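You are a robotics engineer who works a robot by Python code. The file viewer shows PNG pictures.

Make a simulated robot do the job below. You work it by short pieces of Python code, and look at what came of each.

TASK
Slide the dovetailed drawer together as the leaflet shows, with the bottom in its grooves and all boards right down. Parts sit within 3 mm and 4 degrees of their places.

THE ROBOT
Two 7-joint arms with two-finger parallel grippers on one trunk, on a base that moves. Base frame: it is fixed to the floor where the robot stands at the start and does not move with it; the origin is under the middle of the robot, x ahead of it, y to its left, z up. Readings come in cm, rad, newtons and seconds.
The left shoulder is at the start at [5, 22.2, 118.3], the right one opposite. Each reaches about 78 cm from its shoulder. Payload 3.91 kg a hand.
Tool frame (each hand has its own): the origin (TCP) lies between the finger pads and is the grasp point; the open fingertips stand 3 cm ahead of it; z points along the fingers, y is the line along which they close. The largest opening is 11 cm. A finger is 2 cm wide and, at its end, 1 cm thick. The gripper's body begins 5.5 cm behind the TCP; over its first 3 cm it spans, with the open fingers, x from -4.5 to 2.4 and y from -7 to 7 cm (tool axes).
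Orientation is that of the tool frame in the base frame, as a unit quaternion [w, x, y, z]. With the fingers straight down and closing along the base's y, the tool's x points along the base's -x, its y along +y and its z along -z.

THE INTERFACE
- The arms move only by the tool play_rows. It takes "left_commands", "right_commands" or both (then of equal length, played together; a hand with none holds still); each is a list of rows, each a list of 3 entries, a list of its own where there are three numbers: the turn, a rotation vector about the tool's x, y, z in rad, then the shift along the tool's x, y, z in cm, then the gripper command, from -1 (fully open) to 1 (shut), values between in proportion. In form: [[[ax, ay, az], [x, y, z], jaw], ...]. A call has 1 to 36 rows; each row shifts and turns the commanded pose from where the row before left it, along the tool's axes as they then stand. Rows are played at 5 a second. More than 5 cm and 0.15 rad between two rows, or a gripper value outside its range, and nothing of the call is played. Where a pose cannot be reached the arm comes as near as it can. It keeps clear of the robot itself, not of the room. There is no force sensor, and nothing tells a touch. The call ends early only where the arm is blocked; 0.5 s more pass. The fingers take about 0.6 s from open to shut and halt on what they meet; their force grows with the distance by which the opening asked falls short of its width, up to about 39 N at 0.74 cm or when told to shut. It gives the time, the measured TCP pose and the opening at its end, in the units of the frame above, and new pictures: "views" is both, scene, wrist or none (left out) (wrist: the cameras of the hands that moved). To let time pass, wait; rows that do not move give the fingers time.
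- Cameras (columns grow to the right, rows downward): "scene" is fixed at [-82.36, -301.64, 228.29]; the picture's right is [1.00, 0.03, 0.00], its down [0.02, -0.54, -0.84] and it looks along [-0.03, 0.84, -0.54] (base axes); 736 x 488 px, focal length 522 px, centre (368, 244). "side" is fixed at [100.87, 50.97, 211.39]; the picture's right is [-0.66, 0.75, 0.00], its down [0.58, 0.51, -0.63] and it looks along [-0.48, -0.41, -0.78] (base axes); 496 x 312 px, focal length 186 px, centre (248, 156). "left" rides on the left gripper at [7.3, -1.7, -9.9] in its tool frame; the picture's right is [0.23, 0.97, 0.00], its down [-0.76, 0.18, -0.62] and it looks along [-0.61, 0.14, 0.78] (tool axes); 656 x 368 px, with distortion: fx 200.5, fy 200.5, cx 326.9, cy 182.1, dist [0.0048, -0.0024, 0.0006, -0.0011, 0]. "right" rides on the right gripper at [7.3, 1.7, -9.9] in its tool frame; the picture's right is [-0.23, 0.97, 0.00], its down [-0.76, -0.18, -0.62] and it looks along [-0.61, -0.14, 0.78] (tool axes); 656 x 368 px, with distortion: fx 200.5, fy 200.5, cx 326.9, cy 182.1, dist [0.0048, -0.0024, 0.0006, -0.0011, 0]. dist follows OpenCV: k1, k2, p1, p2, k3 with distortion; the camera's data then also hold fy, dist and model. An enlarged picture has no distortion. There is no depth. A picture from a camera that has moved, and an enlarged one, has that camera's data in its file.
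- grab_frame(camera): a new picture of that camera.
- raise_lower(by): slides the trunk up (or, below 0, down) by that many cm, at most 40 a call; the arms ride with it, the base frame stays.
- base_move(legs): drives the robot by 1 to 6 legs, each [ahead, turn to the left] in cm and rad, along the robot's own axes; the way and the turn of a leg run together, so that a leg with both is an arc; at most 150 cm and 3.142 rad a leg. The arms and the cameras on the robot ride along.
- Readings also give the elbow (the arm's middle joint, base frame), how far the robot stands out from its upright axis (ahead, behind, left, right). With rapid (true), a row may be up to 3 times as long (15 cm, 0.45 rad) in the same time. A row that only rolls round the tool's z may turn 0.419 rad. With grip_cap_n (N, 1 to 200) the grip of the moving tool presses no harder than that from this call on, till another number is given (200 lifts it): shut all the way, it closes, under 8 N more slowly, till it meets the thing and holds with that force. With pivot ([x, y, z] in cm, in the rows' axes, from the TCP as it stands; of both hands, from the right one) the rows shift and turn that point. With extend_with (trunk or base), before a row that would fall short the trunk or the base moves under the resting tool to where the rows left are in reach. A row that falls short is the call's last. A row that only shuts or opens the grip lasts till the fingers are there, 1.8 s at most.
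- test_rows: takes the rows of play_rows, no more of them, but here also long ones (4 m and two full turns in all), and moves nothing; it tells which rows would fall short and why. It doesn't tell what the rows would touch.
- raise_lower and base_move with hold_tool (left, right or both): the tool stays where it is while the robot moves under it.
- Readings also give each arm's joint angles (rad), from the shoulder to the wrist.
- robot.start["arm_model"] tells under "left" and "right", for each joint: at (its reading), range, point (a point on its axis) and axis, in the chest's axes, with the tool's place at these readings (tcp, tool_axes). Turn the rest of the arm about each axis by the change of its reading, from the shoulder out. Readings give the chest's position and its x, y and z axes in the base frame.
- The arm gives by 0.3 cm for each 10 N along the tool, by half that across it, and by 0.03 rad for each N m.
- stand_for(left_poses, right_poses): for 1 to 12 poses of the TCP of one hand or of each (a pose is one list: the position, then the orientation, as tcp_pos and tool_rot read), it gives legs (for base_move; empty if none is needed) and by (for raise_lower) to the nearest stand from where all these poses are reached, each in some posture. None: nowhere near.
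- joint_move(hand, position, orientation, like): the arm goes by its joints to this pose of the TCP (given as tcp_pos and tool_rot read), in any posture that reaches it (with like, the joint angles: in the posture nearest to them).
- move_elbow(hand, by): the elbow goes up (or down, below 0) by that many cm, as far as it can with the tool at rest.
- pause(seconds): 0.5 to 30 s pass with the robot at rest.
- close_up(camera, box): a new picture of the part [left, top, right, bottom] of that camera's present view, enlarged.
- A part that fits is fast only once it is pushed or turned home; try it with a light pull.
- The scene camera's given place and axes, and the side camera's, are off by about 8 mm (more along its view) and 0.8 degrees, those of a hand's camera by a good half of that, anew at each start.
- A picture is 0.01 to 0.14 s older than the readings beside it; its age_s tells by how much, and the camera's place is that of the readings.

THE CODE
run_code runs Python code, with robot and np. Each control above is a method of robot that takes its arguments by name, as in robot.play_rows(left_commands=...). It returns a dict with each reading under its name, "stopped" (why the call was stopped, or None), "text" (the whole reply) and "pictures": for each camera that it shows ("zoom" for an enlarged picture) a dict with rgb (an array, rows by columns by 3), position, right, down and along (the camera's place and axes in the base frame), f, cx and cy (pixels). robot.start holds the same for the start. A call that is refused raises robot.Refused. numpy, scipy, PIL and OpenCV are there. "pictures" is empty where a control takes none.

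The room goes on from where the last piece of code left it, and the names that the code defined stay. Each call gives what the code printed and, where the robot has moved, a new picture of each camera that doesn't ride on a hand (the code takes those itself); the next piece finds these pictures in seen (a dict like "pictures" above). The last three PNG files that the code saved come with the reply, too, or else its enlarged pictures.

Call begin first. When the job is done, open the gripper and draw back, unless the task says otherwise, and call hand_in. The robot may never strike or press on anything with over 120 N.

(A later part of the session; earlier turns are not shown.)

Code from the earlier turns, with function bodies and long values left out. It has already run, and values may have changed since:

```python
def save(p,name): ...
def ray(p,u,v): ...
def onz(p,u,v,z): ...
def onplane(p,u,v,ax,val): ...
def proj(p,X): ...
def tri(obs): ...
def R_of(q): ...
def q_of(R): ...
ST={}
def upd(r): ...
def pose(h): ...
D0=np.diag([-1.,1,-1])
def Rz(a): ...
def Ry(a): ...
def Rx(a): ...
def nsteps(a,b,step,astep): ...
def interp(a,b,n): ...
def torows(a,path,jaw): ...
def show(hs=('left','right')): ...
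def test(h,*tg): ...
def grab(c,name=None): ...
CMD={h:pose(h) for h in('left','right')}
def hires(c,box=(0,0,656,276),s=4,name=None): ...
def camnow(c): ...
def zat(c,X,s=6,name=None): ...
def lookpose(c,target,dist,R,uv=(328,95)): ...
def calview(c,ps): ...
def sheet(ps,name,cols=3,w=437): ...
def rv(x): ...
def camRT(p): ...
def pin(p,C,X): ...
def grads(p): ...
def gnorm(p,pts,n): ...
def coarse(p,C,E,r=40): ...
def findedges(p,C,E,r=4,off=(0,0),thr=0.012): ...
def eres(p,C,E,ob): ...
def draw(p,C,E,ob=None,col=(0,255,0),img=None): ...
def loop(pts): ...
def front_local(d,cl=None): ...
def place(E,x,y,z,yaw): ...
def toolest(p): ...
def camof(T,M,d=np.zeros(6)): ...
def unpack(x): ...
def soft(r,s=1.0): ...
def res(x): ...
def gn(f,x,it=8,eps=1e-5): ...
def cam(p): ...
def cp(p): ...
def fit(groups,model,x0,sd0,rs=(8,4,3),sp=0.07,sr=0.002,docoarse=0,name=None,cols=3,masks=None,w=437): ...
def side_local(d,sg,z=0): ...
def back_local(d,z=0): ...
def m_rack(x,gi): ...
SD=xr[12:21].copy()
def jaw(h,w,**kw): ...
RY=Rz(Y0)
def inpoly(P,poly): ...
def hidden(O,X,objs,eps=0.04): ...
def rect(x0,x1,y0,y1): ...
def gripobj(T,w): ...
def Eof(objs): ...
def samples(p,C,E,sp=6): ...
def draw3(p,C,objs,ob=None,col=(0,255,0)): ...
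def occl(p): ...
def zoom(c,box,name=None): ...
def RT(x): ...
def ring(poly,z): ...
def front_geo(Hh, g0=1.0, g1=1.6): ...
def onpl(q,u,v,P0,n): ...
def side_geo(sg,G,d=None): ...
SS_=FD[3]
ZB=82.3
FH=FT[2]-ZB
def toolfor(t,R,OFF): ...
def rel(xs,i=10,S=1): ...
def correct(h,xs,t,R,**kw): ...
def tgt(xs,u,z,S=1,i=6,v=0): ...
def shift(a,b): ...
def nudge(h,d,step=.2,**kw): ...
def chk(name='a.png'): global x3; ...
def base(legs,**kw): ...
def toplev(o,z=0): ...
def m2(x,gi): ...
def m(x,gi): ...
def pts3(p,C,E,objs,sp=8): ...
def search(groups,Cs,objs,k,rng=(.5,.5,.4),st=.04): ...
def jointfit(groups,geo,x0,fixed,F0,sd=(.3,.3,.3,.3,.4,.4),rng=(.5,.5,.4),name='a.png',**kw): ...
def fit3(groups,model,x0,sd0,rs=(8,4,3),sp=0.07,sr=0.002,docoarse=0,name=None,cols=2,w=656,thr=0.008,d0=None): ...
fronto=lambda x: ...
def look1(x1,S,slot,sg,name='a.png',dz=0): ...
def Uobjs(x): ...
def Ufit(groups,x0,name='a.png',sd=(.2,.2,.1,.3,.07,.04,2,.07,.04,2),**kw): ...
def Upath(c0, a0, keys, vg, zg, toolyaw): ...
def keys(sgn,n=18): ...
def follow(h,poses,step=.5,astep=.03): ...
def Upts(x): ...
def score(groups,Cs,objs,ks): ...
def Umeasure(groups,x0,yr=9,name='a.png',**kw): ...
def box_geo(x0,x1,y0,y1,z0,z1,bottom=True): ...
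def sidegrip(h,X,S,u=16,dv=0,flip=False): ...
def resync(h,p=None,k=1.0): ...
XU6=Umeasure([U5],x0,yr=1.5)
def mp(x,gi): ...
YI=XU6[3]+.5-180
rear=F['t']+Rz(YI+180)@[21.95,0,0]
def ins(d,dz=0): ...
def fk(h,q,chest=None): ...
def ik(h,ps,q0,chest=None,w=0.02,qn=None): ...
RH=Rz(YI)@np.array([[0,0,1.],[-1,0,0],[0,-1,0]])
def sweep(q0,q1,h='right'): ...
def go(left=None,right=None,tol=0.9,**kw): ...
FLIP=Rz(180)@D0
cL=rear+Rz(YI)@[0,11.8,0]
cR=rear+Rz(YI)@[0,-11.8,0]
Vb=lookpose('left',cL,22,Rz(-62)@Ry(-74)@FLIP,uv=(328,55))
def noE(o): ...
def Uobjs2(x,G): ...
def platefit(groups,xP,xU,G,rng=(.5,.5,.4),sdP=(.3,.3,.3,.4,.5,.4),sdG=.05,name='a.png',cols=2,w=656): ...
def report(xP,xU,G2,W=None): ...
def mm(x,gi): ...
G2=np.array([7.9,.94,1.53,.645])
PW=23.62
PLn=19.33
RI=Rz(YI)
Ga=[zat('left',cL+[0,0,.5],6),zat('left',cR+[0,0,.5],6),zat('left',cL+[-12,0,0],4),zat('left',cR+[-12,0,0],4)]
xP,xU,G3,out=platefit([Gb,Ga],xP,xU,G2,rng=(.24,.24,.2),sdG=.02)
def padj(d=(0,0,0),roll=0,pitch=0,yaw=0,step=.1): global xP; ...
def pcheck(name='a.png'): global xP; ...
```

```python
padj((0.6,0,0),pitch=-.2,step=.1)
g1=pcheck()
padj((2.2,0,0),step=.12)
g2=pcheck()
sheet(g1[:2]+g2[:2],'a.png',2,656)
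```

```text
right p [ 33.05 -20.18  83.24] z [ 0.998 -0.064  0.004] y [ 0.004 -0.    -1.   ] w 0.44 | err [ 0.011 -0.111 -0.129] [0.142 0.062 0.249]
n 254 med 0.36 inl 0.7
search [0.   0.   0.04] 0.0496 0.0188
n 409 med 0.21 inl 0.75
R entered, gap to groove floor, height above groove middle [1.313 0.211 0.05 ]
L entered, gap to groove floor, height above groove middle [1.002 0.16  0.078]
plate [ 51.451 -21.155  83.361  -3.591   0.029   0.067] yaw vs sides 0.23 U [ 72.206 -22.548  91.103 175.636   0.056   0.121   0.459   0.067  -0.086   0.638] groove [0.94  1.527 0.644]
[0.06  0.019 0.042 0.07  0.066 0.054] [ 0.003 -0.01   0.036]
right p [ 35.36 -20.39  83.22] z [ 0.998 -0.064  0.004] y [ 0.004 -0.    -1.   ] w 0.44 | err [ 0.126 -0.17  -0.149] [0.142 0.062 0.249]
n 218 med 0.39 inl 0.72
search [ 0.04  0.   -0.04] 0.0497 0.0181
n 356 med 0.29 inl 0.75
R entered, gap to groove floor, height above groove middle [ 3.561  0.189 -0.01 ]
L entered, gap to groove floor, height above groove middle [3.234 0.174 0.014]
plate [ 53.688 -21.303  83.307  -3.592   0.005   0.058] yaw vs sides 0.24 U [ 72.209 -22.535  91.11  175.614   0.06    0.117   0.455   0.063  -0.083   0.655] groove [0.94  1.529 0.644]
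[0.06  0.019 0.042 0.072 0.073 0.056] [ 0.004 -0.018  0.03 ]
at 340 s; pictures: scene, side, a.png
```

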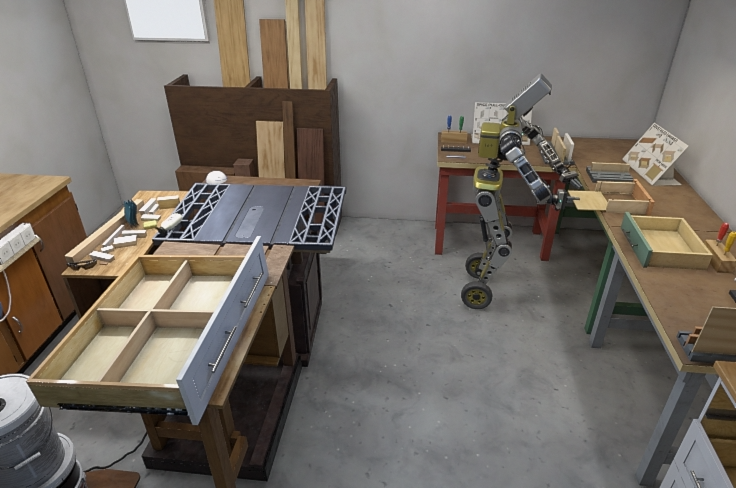

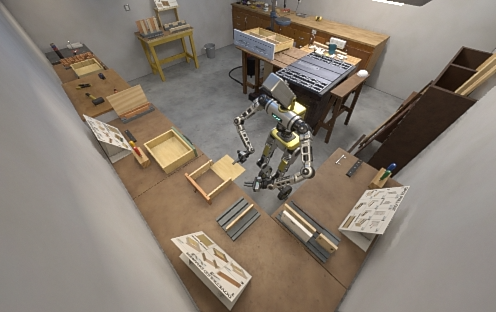

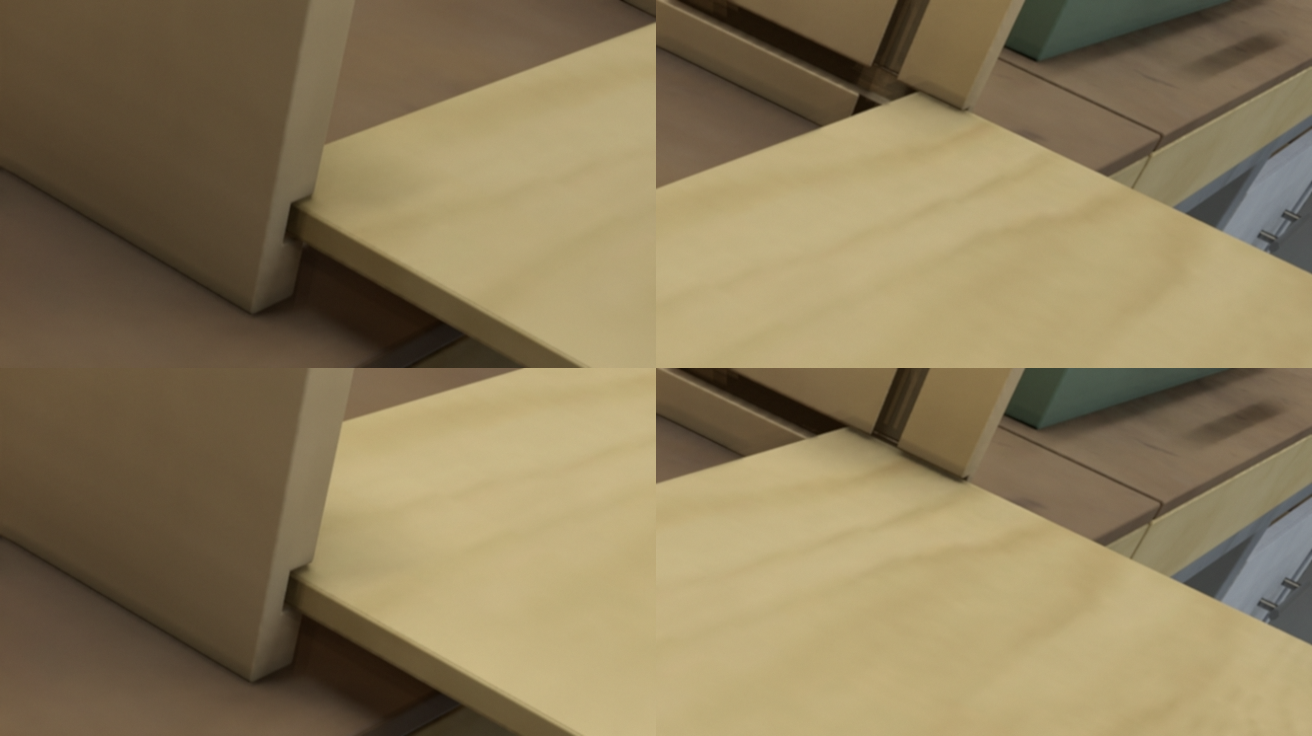

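```python
ims=[]
for dx in(3,3,3):
    padj((dx,0,0),step=.25)
    a=zat('left',cL+[-.5,0,.5],6); ims.append(a); print('shift',shift(dict(rgb=g2[0]['rgb'][150:,:280]),dict(rgb=a['rgb'][150:,:280])))
ims.append(zat('left',pose('right')[0]+[2,0,0],3))
sheet(ims,'a.png',2,656)
print(RY.T@onz(cp(Ga[0]),100,338,ZB-.15), RY.T@pose('right')[0])
```

```text
right p [ 38.34 -20.38  83.33] z [ 0.998 -0.065  0.001] y [ 0.001  0.001 -1.   ] w 0.44 | err [ 0.113  0.044 -0.039] [0.205 0.231 0.19 ]
shift (0.999, array([-1.612,  5.508], dtype=float32))
right p [ 41.26 -20.69  83.38] z [ 0.998 -0.063 -0.001] y [-0.001  0.001 -1.   ] w 0.44 | err [ 0.04  -0.061  0.011] [0.209 0.346 0.304]
shift (0.995, array([-2.651,  6.17 ], dtype=float32))
right p [ 44.29 -20.86  83.29] z [ 0.998 -0.063 -0.001] y [-0.001  0.001 -1.   ] w 0.44 | err [ 0.077 -0.026 -0.079] [0.209 0.346 0.304]
shift (0.998, array([-3.922,  0.626], dtype=float32))
[49.986  0.008 82.15 ] [ 46.077 -16.543  83.29 ]
at 348 s; pictures: scene, side, a.png
```

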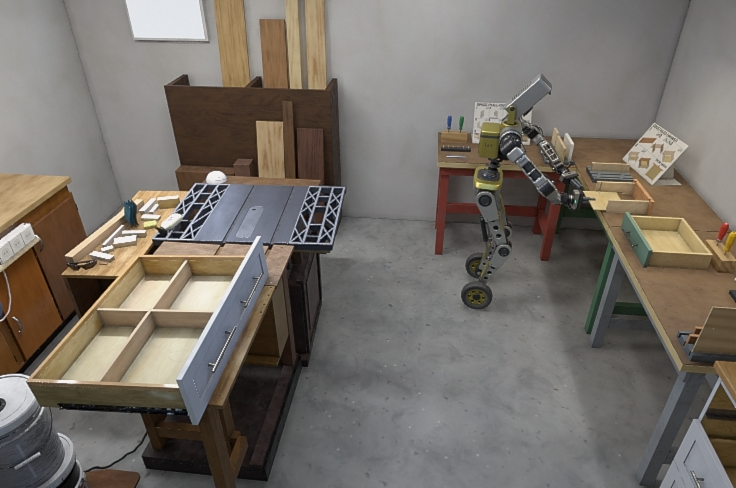

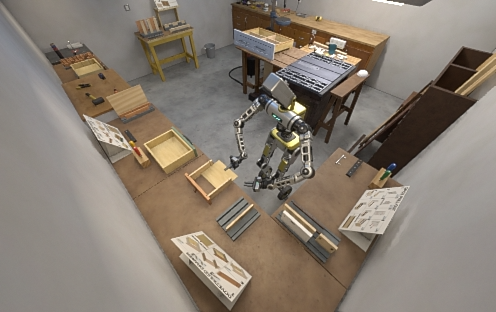

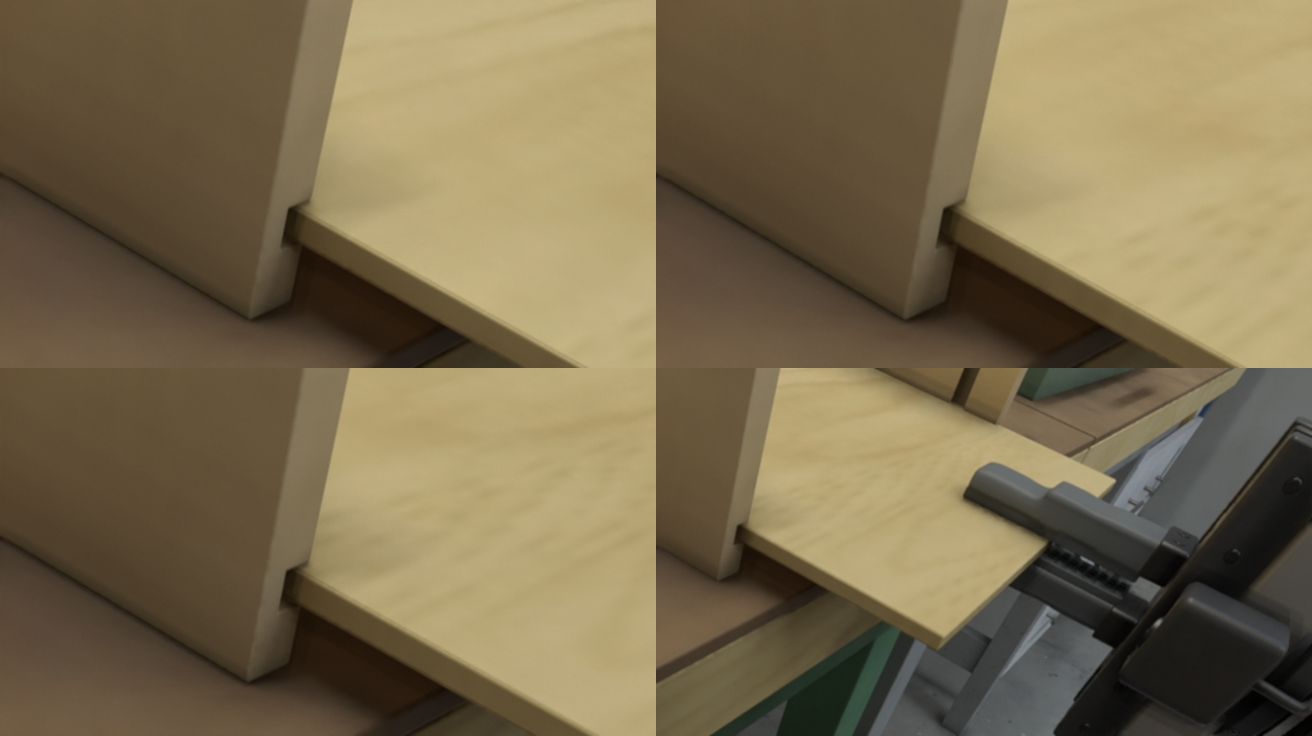

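```python
jaw('right',1.0);jaw('right',2.6)
go(right=(CMD['right'][0]-RH[:,2]*7,CMD['right'][1]),step=.8)
zat('left',cL+[-2,-4,0],3,'a.png')
go(right=(CMD['right'][0]+[-2,-2,20],CMD['right'][1]),step=2)
go(left=(Vb[0]+[-3,6,12],Vb[1])); go(left=([38,14,112],Rz(-15)@Ry(-15)@FLIP))
qn=np.array(ST['right_joint angles']);print(qn)
tg=(np.array([30,-22,112.]),Rz(-14)@D0)
q2,e=ik('right',tg,np.array([2.0,.6,-1.7,1.8,-1.2,1.5,-1.9]),w=.01);print(q2,e)
corn=np.array([[0,0,3.],[0,0,0]]);sweep(qn,q2)
```

```text
right width 0.92 None
right width 2.62 None
right p [ 37.35 -20.35  83.41] z [ 0.998 -0.063 -0.001] y [-0.001  0.001 -1.   ] w 2.62 | err [0.121 0.006 0.041] [0.209 0.346 0.304]
right p [ 35.25 -22.51 103.36] z [ 0.998 -0.063 -0.001] y [-0.001  0.001 -1.   ] w 2.62 | err [ 0.021 -0.154 -0.009] [0.209 0.346 0.304]
left p [40.89  7.28 94.9 ] z [ 0.452 -0.847 -0.279] y [-0.883 -0.47  -0.002] w 1.05 | err [-0.087 -0.075 -0.012] [ 0.249 -0.023  0.053]
left p [ 38.09  13.9  111.98] z [ 0.249 -0.067 -0.966] y [-0.258 -0.966  0.   ] w 1.05 | err [ 0.09 -0.1  -0.02] [0.004 0.047 0.046]
[ 1.098  0.724 -1.663  2.21  -0.55  -1.379  0.105]
[ 2.016  0.525 -1.719  1.712 -1.181  1.598 -1.952] 1.1106465809616287e-05
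0.0 [ 35.241 -22.481 103.338] elbow [  7.316 -48.402 107.301] plate min [ 35.241 -22.677 103.338] max [ 38.234 -22.481 103.341]
0.12 [ 37.242 -16.117 107.572] elbow [  8.931 -48.155 109.601] plate min [ 37.242 -16.117 107.572] max [ 40.098 -15.271 107.921]
0.25 [ 36.901 -10.435 110.412] elbow [ 10.285 -47.839 112.111] plate min [ 36.901 -10.435 110.412] max [ 39.283  -8.655 110.813]
0.38 [ 35.153  -6.376 111.336] elbow [ 11.347 -47.447 114.799] plate min [ 35.153  -6.376 111.336] max [ 36.878  -3.923 111.415]
0.5 [ 33.067  -4.697 110.577] elbow [ 12.095 -46.976 117.625] plate min [ 33.067  -4.697 110.002] max [ 34.136  -1.953 110.577]
0.62 [ 31.476  -5.78  109.044] elbow [ 12.51  -46.421 120.549] plate min [ 31.476  -5.78  107.633] max [ 32.03   -3.192 109.044]
0.75 [ 30.697  -9.517 108.018] elbow [ 12.578 -45.779 123.526] plate min [ 30.697  -9.517 105.798] max [ 30.937  -7.513 108.018]
0.88 [ 30.451 -15.276 108.737] elbow [ 12.291 -45.05  126.512] plate min [ 30.451 -15.276 105.942] max [ 30.542 -14.19  108.737]
1.0 [ 30. -22. 112.] elbow [ 11.648 -44.233 129.459] plate min [ 30. -22. 109.] max [ 30. -22. 112.]
at 360 s; pictures: scene, side, a.png
```

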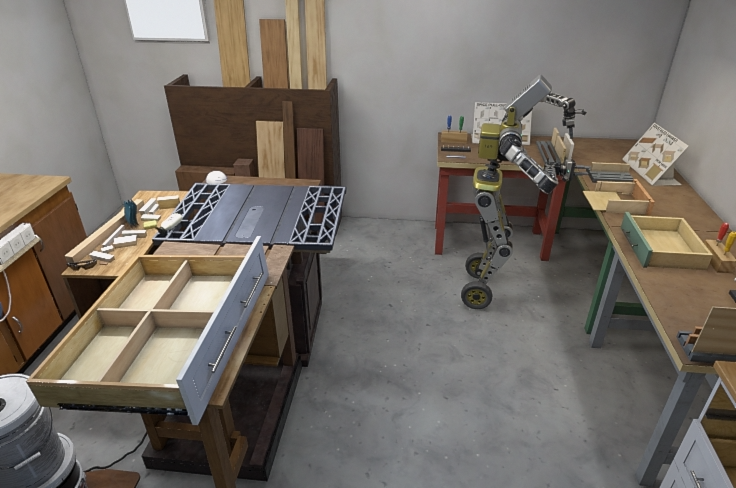

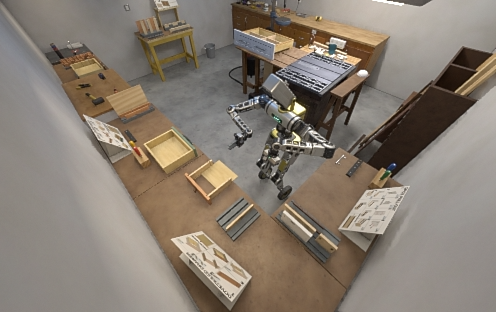

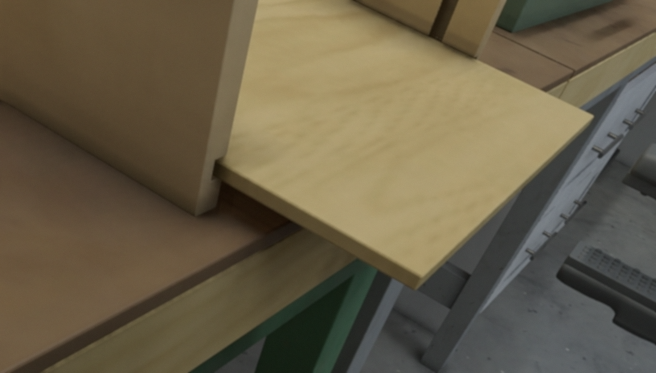

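```python
r=upd(robot.joint_move(hand='right',position=tg[0].tolist(),orientation=q_of(tg[1]),like=q2.tolist())); CMD['right']=tg; show(['right'])
go(left=([32,8,118],Rz(-15)@FLIP))
base([[25,0]])
for h in('left','right'): resync(h)
jaw('right',11)
go(right=([52,-21,116],Rz(YI)@Ry(-5)@D0))
grab('right','b.png')
U7=[zat('right',X,4) for X in Upts(XU6)]
c=rear+RI@[12.5,0,0]
xP=np.array([*c,YI+.2,0,0])
xP,xU,_,out=platefit([U7],xP,XU6,G2,rng=(.6,.3,0),sdP=(.3,.2,.03,.5,.05,.05),sdG=.005)
```

```text
right p [ 29.9  -22.01 112.01] z [ 0.004 -0.002 -1.   ] y [ 0.244  0.97  -0.001] w 2.62 | err [-0.1  -0.01  0.01] [-0.142 -0.214 -0.136]
left p [ 31.81   7.81 117.96] z [ 0.001  0.006 -1.   ] y [-0.26  -0.966 -0.006] w 1.05 | err [-0.19 -0.19 -0.04] [ 0.341 -0.045 -0.061]
None [14.55, -8.17, -0.216] [47.9, 29.3, 49.4, 41.7]
left p [ 55.69   2.7  117.99] z [ 0.001  0.006 -1.   ] y [-0.26  -0.966 -0.006] w 1.05 | err [0. 0. 0.] [0. 0. 0.]
right p [ 53.87 -27.27 111.99] z [ 0.002 -0.    -1.   ] y [0.246 0.969 0.   ] w 2.62 | err [0. 0. 0.] [0. 0. 0.]
right width 10.98 None
right p [ 51.97 -20.85 116.19] z [ 0.084 -0.005 -0.996] y [0.07  0.998 0.001] w 10.98 | err [-0.03  0.15  0.19] [ 0.067  0.178 -0.101]
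n 799 med 0.21 inl 0.81
search [-0.24 -0.1   0.  ] 0.05 0.0164
n 854 med 0.2 inl 0.86
R entered, gap to groove floor, height above groove middle [12.464  0.187  0.044]
L entered, gap to groove floor, height above groove middle [12.102  0.148  0.044]
plate [ 62.635 -22.04   83.543  -3.495  -0.011   0.   ] yaw vs sides 0.36 U [ 72.283 -22.678  91.306 175.625   0.052   0.019   0.916   0.055   0.047   0.126] groove [0.941 1.527 0.645]
[0.063 0.063 0.027 0.129 0.049 0.05 ] [ 0.017 -0.004  0.033]
at 370 s; pictures: scene, side, b.png, a.png
```

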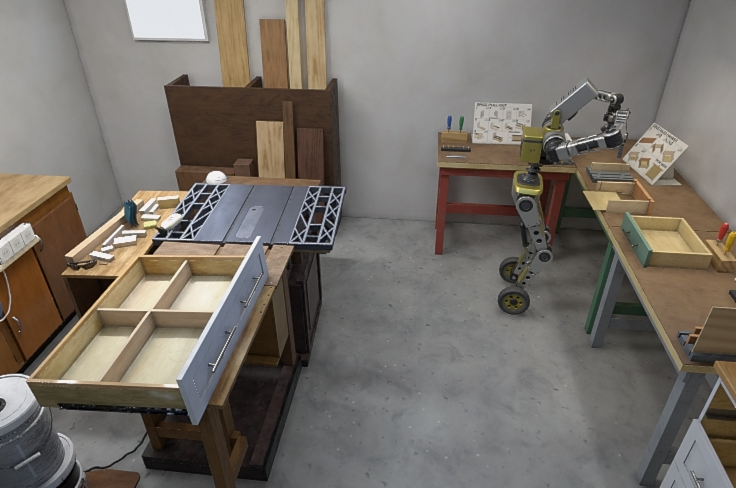

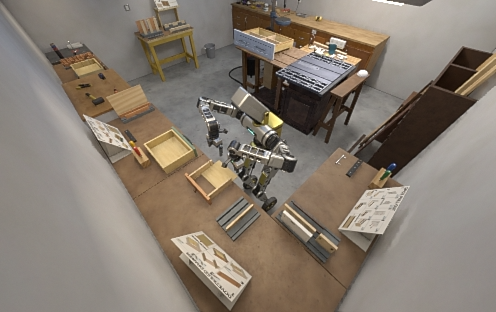

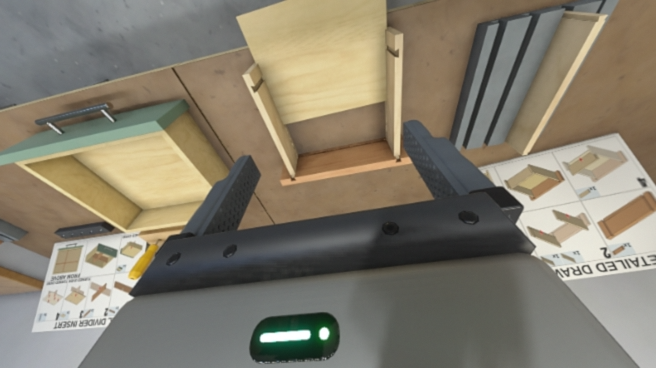

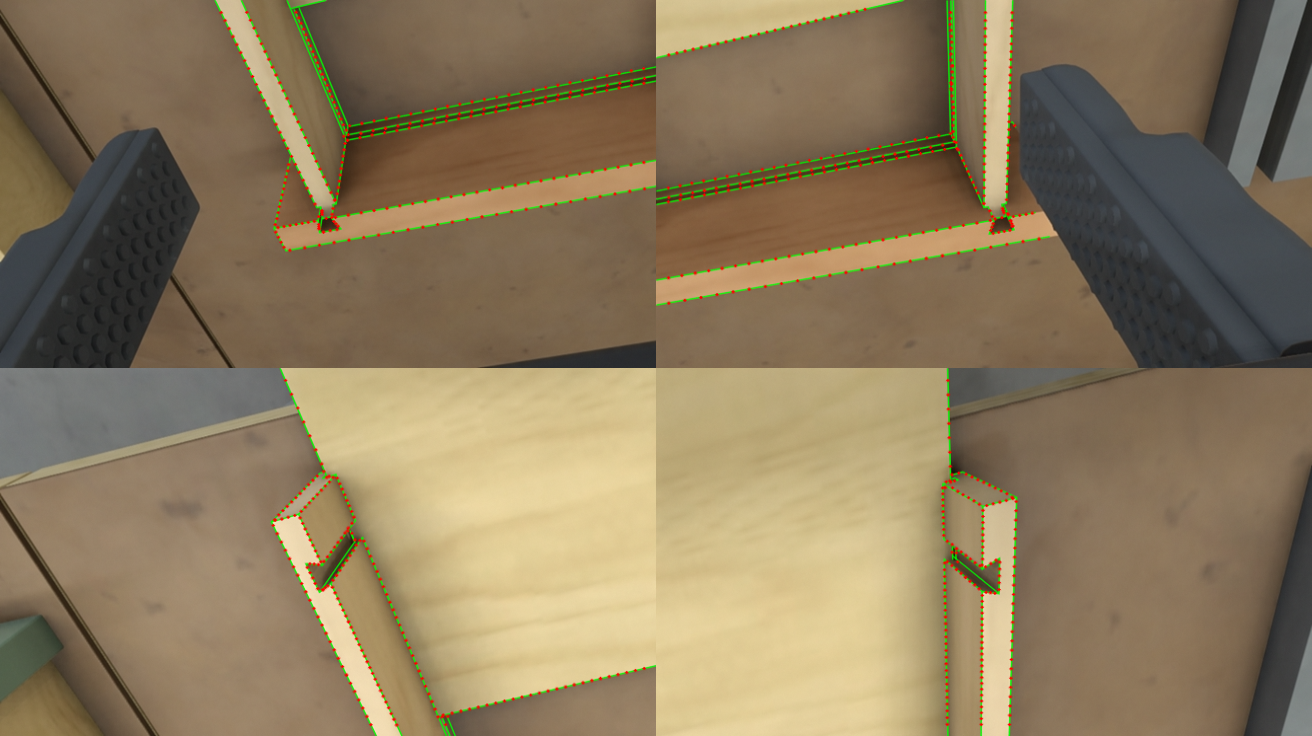

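```python
RPu=Rz(-4.1-179.9)@D0; dirI=Rz(-3.9)@[1,0,0]
prear=xP[:3]-Rz(xP[3])@[PLn,0,0]; print(prear)
p0=prear-dirI*2.5; p0[2]=85.85
jaw('right',5)
Vc=lookpose('left',[70,-20,84],30,Rz(-45)@Ry(-38)@FLIP,uv=(328,70));print(Vc[0])
r=test('right',([46,-24,108],Rz(-90)@D0),(p0+[0,0,12],RPu),(p0,RPu),(p0+dirI*13,RPu))
r=test('left',Vc)
```

```text
[ 43.341 -20.861  83.543]
right width 5.03 None
[ 59.821 -10.895  98.65 ]
every row is in reach
every row is in reach
at 371 s; pictures: scene, side
```

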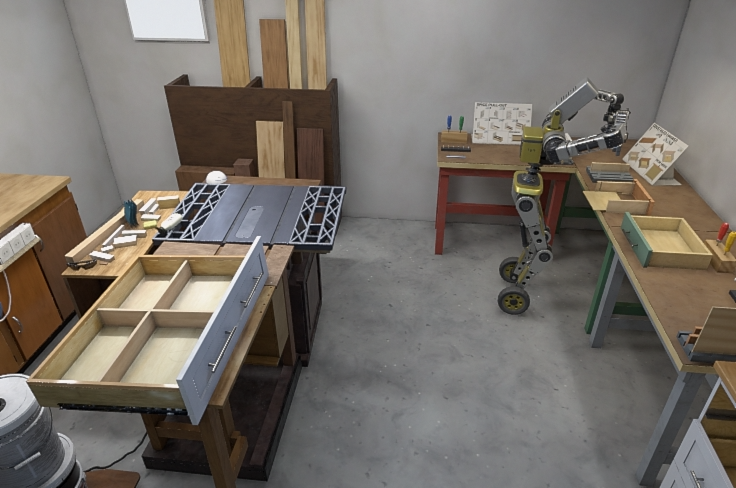

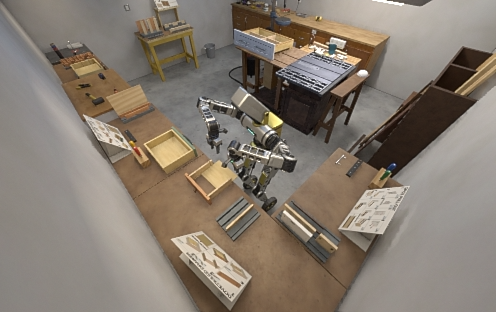

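```python
Vc=lookpose('left',[67,-20,84],40,Rz(-55)@Ry(-36)@FLIP,uv=(328,60));print(Vc[0])
go(left=Vc)
go(right=([46,-24,108],Rz(-90)@D0),astep=.14); go(right=(p0+[0,0,14],RPu),astep=.14); go(right=(p0,RPu),step=1.5)
resync('right',k=.5)
go(right=(p0+dirI*4,RPu),step=.3)
grab('right','b.png')
ia=zat('left',[60,-21,84],2)
go(right=(p0+dirI*(1.5+8.7),RPu),step=.3)
ib=zat('left',[65,-21,84],2.5)
sheet([ia,ib],'a.png',2,656);print(ST['right_elbow'])
```

```text
[ 55.61   -4.897 107.371]
left p [ 55.73  -4.95 107.17] z [ 0.333 -0.483 -0.81 ] y [-0.822 -0.57   0.002] w 1.05 | err [ 0.12  -0.053 -0.201] [-0.023  0.123 -0.268]
right p [ 45.99 -24.05 108.07] z [ 0.003 -0.    -1.   ] y [ 1.    -0.006  0.003] w 5.03 | err [-0.01 -0.05  0.07] [-0.    -0.162 -0.324]
right p [ 40.78 -20.66  99.94] z [ 0.002 -0.004 -1.   ] y [-0.072 -0.997  0.004] w 5.03 | err [-0.066  0.031  0.09 ] [-0.233 -0.107 -0.128]
right p [ 40.65 -20.81  85.93] z [-0.002 -0.004 -1.   ] y [-0.068 -0.998  0.004] w 5.03 | err [-0.196 -0.119  0.08 ] [-0.225  0.123  0.101]
right p [ 44.72 -20.98  85.92] z [-0.002  0.004 -1.   ] y [-0.068 -0.998 -0.004] w 5.03 | err [-0.117 -0.016  0.07 ] [0.233 0.107 0.101]
right p [ 51.05 -21.55  85.91] z [-0.002  0.004 -1.   ] y [-0.068 -0.998 -0.004] w 5.03 | err [ 0.027 -0.165  0.06 ] [0.233 0.107 0.101]
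[41.92, -43.38, 121.54]
at 389 s; pictures: scene, side, b.png, a.png
```

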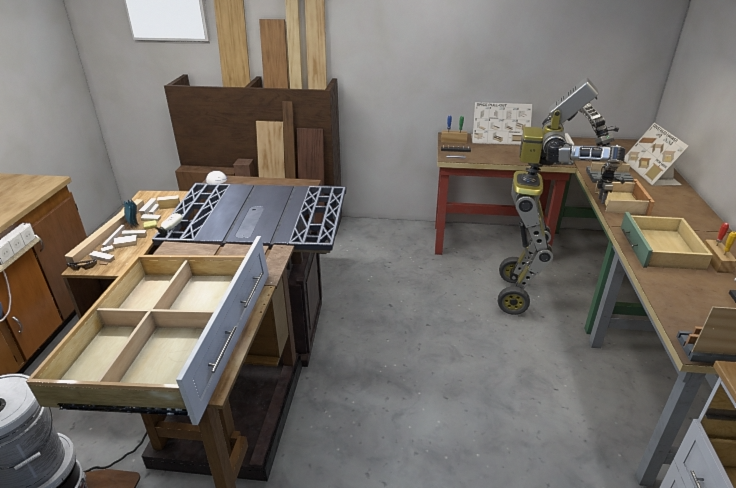

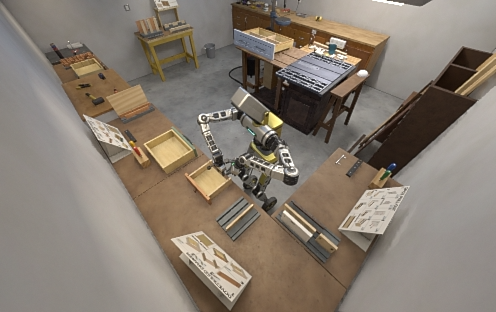

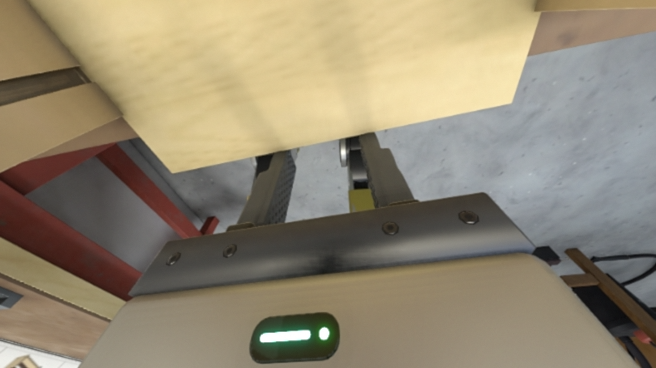

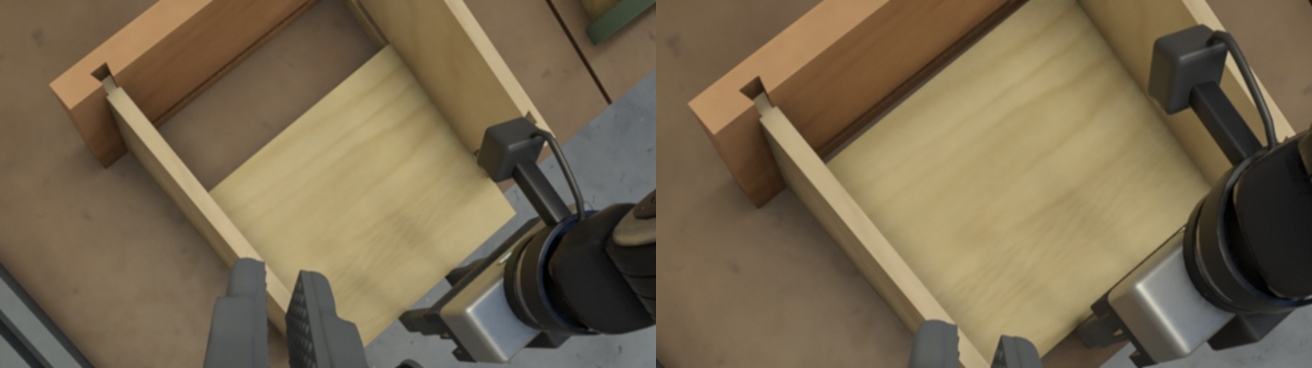

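```python
Fc=RT(xU[:4]); pA=Fc['t']+Fc['R']@[-.9,-13.5,0]; pB=Fc['t']+Fc['R']@[-.9,13.5,0]; pBG=np.array([79,3.5,84.8])
def trio(): return [zat('left',X,6) for X in(pA,pB,pBG)]
ref=trio(); ims=[]
s=1.5+8.7
for ds in(.8,.3,.2,.2,.2,.2):
    s+=ds; go(right=(p0+dirI*s,RPu),step=.1,quiet=True)
    t=trio(); sh=[shift(a,b)[1] for a,b in zip(ref,t)]
    print(round(s-10.2,2),pose('right')[0],sh[0]-sh[2],sh[1]-sh[2],sh[2])
    if min(np.linalg.norm(sh[0]-sh[2]),np.linalg.norm(sh[1]-sh[2]))>2.5: break
zat('left',[70,-21,84],3,'a.png');grab('right','b.png');sheet(t,'c.png',3)
```

```text
0.8 [ 51.88 -21.5   85.86] [-0.5   -0.838] [-32.085 -36.368] [-0.044  0.063]
1.1 [ 52.28 -21.51  85.99] [-0.791 -1.092] [-41.052 -56.446] [ 0.046 -0.049]
1.3 [ 52.22 -21.58  85.82] [-0.687 -1.151] [-46.309 -60.134] [-0.07  -0.028]
1.5 [ 52.52 -21.45  85.86] [-1.974 -2.587] [-56.142 -69.216] [ 0.012 -0.142]
at 393 s; pictures: scene, side, a.png, b.png, c.png
```

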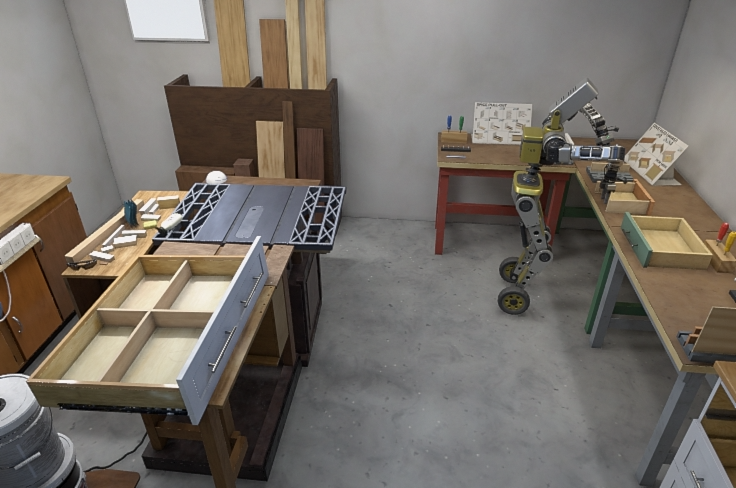

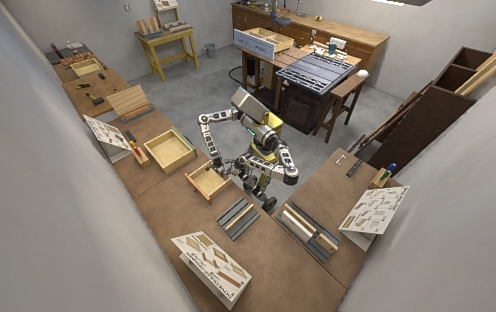

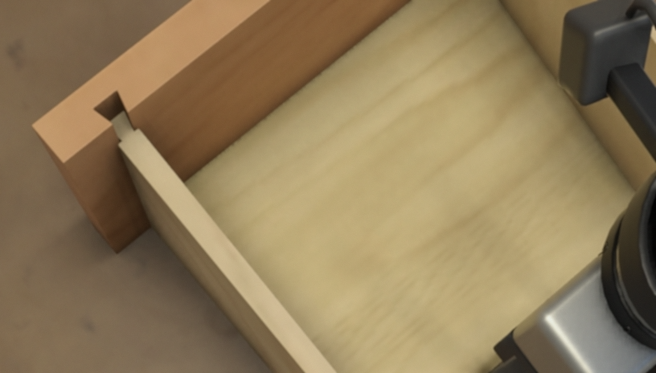

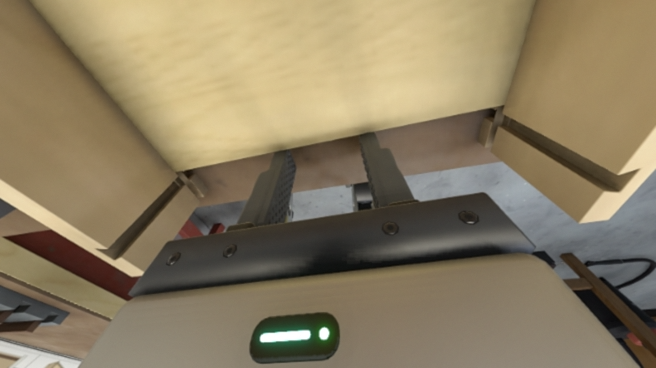

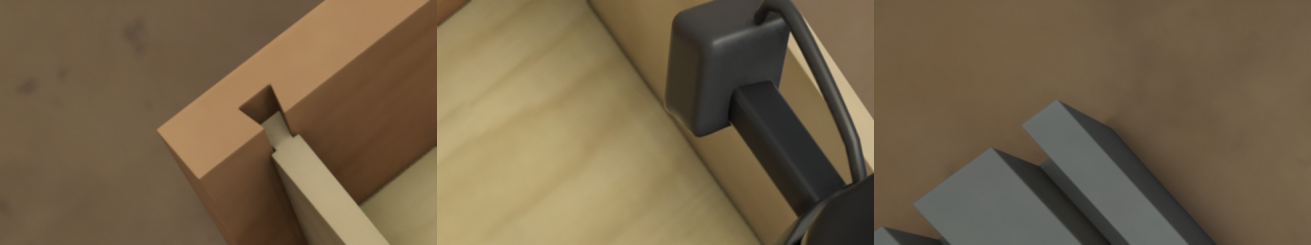

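```python
Fc=RT(xU[:4])
K=[zat('right',Fc['t']+Fc['R']@[19.3,S*11.3,-FH+2],5) for S in(1,-1)]+[zat('right',Fc['t']+Fc['R']@[19.3,S*11.5,-FH+7],3.5) for S in(1,-1)]
sheet(K[:2],'b.png',2,656)
x0=np.array([*(Fc['t']+Fc['R']@[-.5,0,-FH+1.19]),xU[3]-180,0,0])
xP,xU2,_,out=platefit([K],x0,xU,G2,rng=(.4,.2,0),sdP=(.3,.15,.02,.7,.03,.03),sdG=.005)
for S in(1,-1):
    o=Uobjs2(xU2,G2)[1 if S==1 else 2];Pl=RT(xP);c=Pl['t']+Pl['R']@[-PLn,-S*PW/2,0];print(S,'rear corner u in side',(o['R'].T@(c-o['t']))[0],'back face at',SD[5]-.6)
```

```text
n 779 med 0.76 inl 0.49
search [ 0.04 -0.16  0.  ] 0.0316 0.0126
n 757 med 0.42 inl 0.68
R entered, gap to groove floor, height above groove middle [22.603 -0.078  0.026]
L entered, gap to groove floor, height above groove middle [22.535  0.32   0.026]
plate [ 72.879 -22.877  83.455  -3.974  -0.      0.   ] yaw vs sides 0.03 U [ 72.281 -22.607  91.228 175.63    0.007   0.039   0.778   0.101   0.021  -0.035] groove [0.94  1.543 0.646]
[0.062 0.15  0.02  0.093 0.03  0.03 ] [-0.003 -0.001  0.06 ]
1 rear corner u in side 18.625028915342803 back face at 18.90777115806131
-1 rear corner u in side 18.692777110661577 back face at 18.90777115806131
at 393 s; pictures: b.png, a.png
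```

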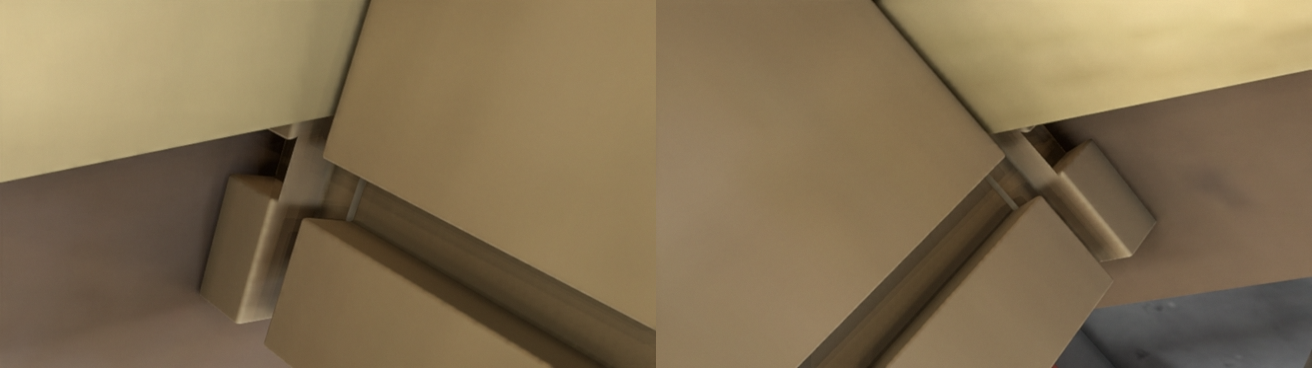

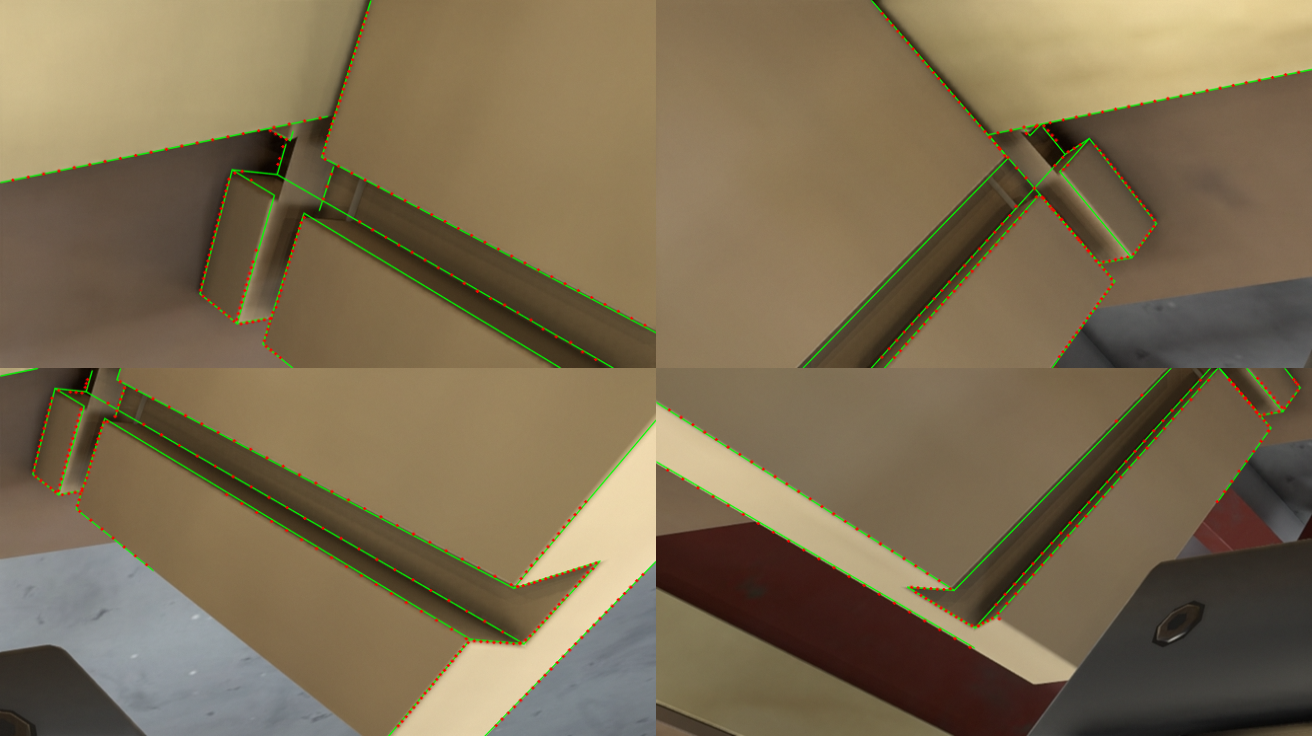

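```python
go(right=(p0+dirI*(s-1.5),RPu),step=.5); nudge('right',[0,0,12],step=2)
go(left=([48,6,116],Rz(-15)@Ry(-10)@FLIP))
jaw('right',11)
go(right=([56,-21.5,111],Rz(-184)@Ry(14)@D0))
grab('right','b.png')
def Upts2(x):
    F=RT(x[:4]); return [F['t']+F['R']@[u,v,z] for u,v,z in((0,SS_,0),(0,-SS_,0),(19.5,SS_,-1.1),(19.5,-SS_,-1.1))]
def Utop(x,slot=None):
    d=SD.copy()
    if slot is not None: d[6:9]=slot
    F=RT(x[:4]);g=front_geo(FH);o=[dict(E=g['E'][:12],P=g['P'],**F)]
    for k,S in((4,1),(7,-1)):
        g=side_geo(-S,G2,d); o.append(dict(E=g['E'][12:24],P=g['P'],t=F['t']+F['R']@[x[k],S*SS_+x[k+1],-FH],R=F['R']@Rz(x[k+2])))
    return o
def slots(x):
    O=Utop(x);return [o['t']+o['R']@[SD[5],-S*.6,G2[0]] for o,S in((O[1],1),(O[2],-1))]
def Utopfit(groups,x0,name='a.png',**kw):
    x,sd=fit3(groups,lambda x,gi:Utop(x),x0,[.2,.2,.05,.3,.07,.04,.6,.07,.04,.6],name=name,**kw)
    a,b=slots(x);print(x,'\nspacing',np.linalg.norm(a-b).round(3),'mid',(a+b)/2,'line yaw',np.degrees(np.arctan2(*(b-a)[[1,0]])).round(2)); return x
T1=[zat('right',X,5) for X in Upts2(xU2)]
XT=Utopfit([T1],xU2,rs=(12,6,3,3),docoarse=15)
```

```text
right p [ 51.17 -21.41  85.92] z [ 0.002  0.006 -1.   ] y [-0.068 -0.998 -0.006] w 5.03 | err [ 0.147 -0.025  0.07 ] [ 0.34  -0.127  0.101]
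right p [ 51.22 -21.46  97.97] z [ 0.002  0.006 -1.   ] y [-0.068 -0.998 -0.006] w 5.03 | err [ 0.197 -0.075  0.12 ] [ 0.34  -0.127  0.101]
left p [ 48.06   5.98 115.94] z [ 0.166 -0.05  -0.985] y [-0.255 -0.967  0.006] w 1.05 | err [ 0.06 -0.02 -0.06] [-0.311  0.091  0.208]
right width 10.99 None
right p [ 55.89 -21.77 111.07] z [ 0.242 -0.012 -0.97 ] y [-0.066 -0.998 -0.004] w 10.99 | err [-0.11 -0.27  0.07] [ 0.232 -0.031  0.218]
n 302 med 0.24 inl 1.0
[ 72.371 -22.7    91.221 175.976   0.008   0.022   0.488   0.078   0.049  -0.258] 
spacing 22.789 mid [ 52.86  -21.402  90.081] line yaw 86.15
at 400 s; pictures: scene, side, b.png, a.png
```

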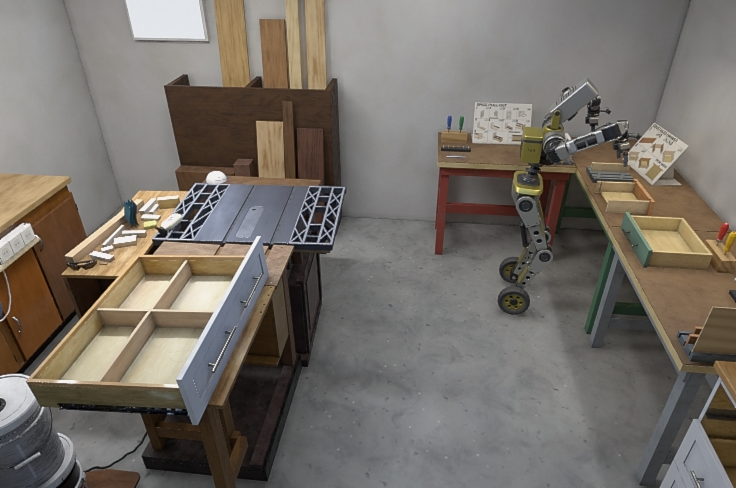

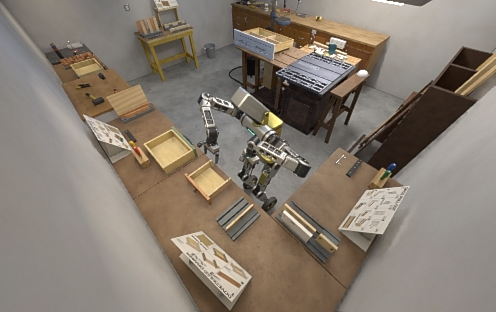

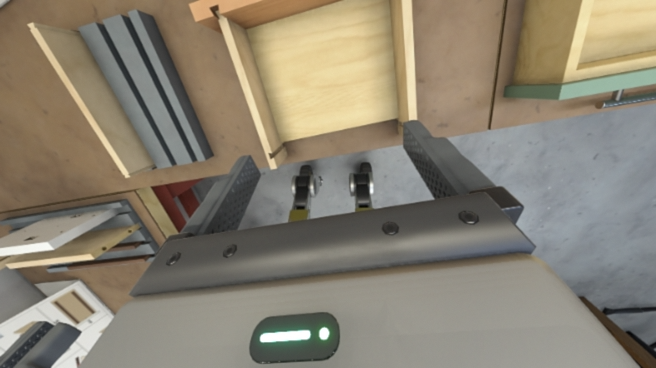

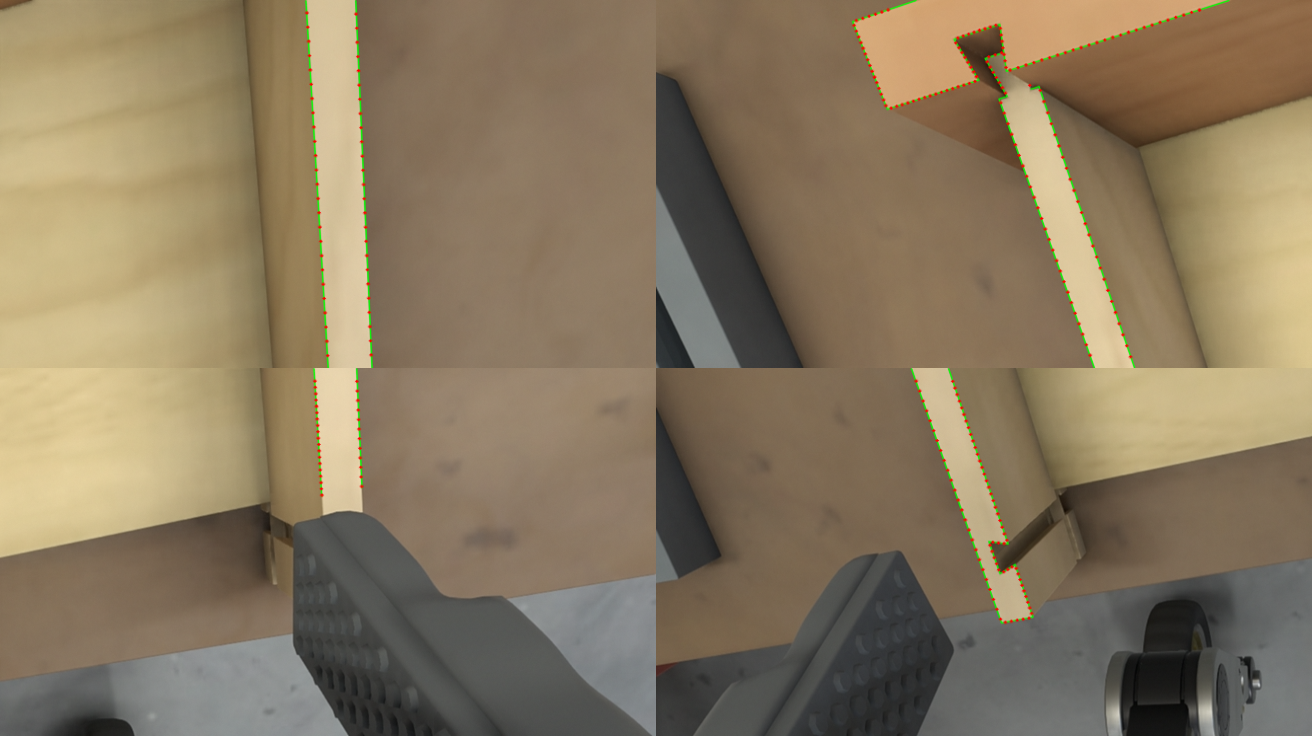

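```python
XT[3]=175.85;XT[6]+=.12;XT[9]+=.12
gp=sidegrip('right',XT,1,u=13.5,dv=.12,flip=True); gp=(gp[0],Rz(XT[3]-360)@D0)
jaw('right',3.2)
go(right=(gp[0]+[0,0,14],gp[1]))
a,b=slots(XT);smid=(a+b)/2
Vd=lookpose('left',smid+[0,2,0],27,Rz(-12)@Rx(-12)@Ry(-20)@FLIP,uv=(328,75));print(Vd[0])
r=test('left',Vd)
if 'every' in r['text']:
    go(left=Vd); go(right=(gp[0]+[0,0,5],gp[1]),step=2); go(right=gp,step=1)
    grab('left','b.png')
    def look(name='a.png'):
        global XT
        T=[zat('left',X,6) for X in Upts2(XT)[2:]]+[zat('left',X+[-5,0,0],4) for X in Upts2(XT)[:2]]
        XT=Utopfit([T],XT,rs=(10,5,3),docoarse=10,name=name); return T
    T=look()
```

```text
right width 3.17 None
right p [ 58.2  -33.77 102.46] z [ 0.     0.004 -1.   ] y [-0.068 -0.998 -0.004] w 3.17 | err [ 0.162 -0.078 -0.061] [ 0.229 -0.008  0.251]
[ 46.144 -15.494 105.194]
every row is in reach
left p [ 46.14 -15.52 105.41] z [ 0.29  -0.263 -0.92 ] y [-0.201 -0.957  0.21 ] w 1.05 | err [-0.004 -0.026  0.216] [-0.068  0.248  0.111]
right p [ 58.23 -33.82  93.38] z [ 0.     0.002 -1.   ] y [-0.068 -0.998 -0.002] w 3.17 | err [ 0.192 -0.128 -0.141] [ 0.115 -0.004  0.251]
right p [ 58.19 -33.71  88.41] z [ 0.002  0.002 -1.   ] y [-0.068 -0.998 -0.002] w 3.17 | err [ 0.152 -0.018 -0.111] [ 0.11  -0.119  0.251]
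n 302 med 0.17 inl 0.95
[ 72.309 -22.533  91.202 175.72    0.043   0.038   0.834   0.052   0.027   0.054] 
spacing 22.839 mid [ 52.792 -21.257  90.062] line yaw 85.72
at 408 s; pictures: scene, side, b.png, a.png
```

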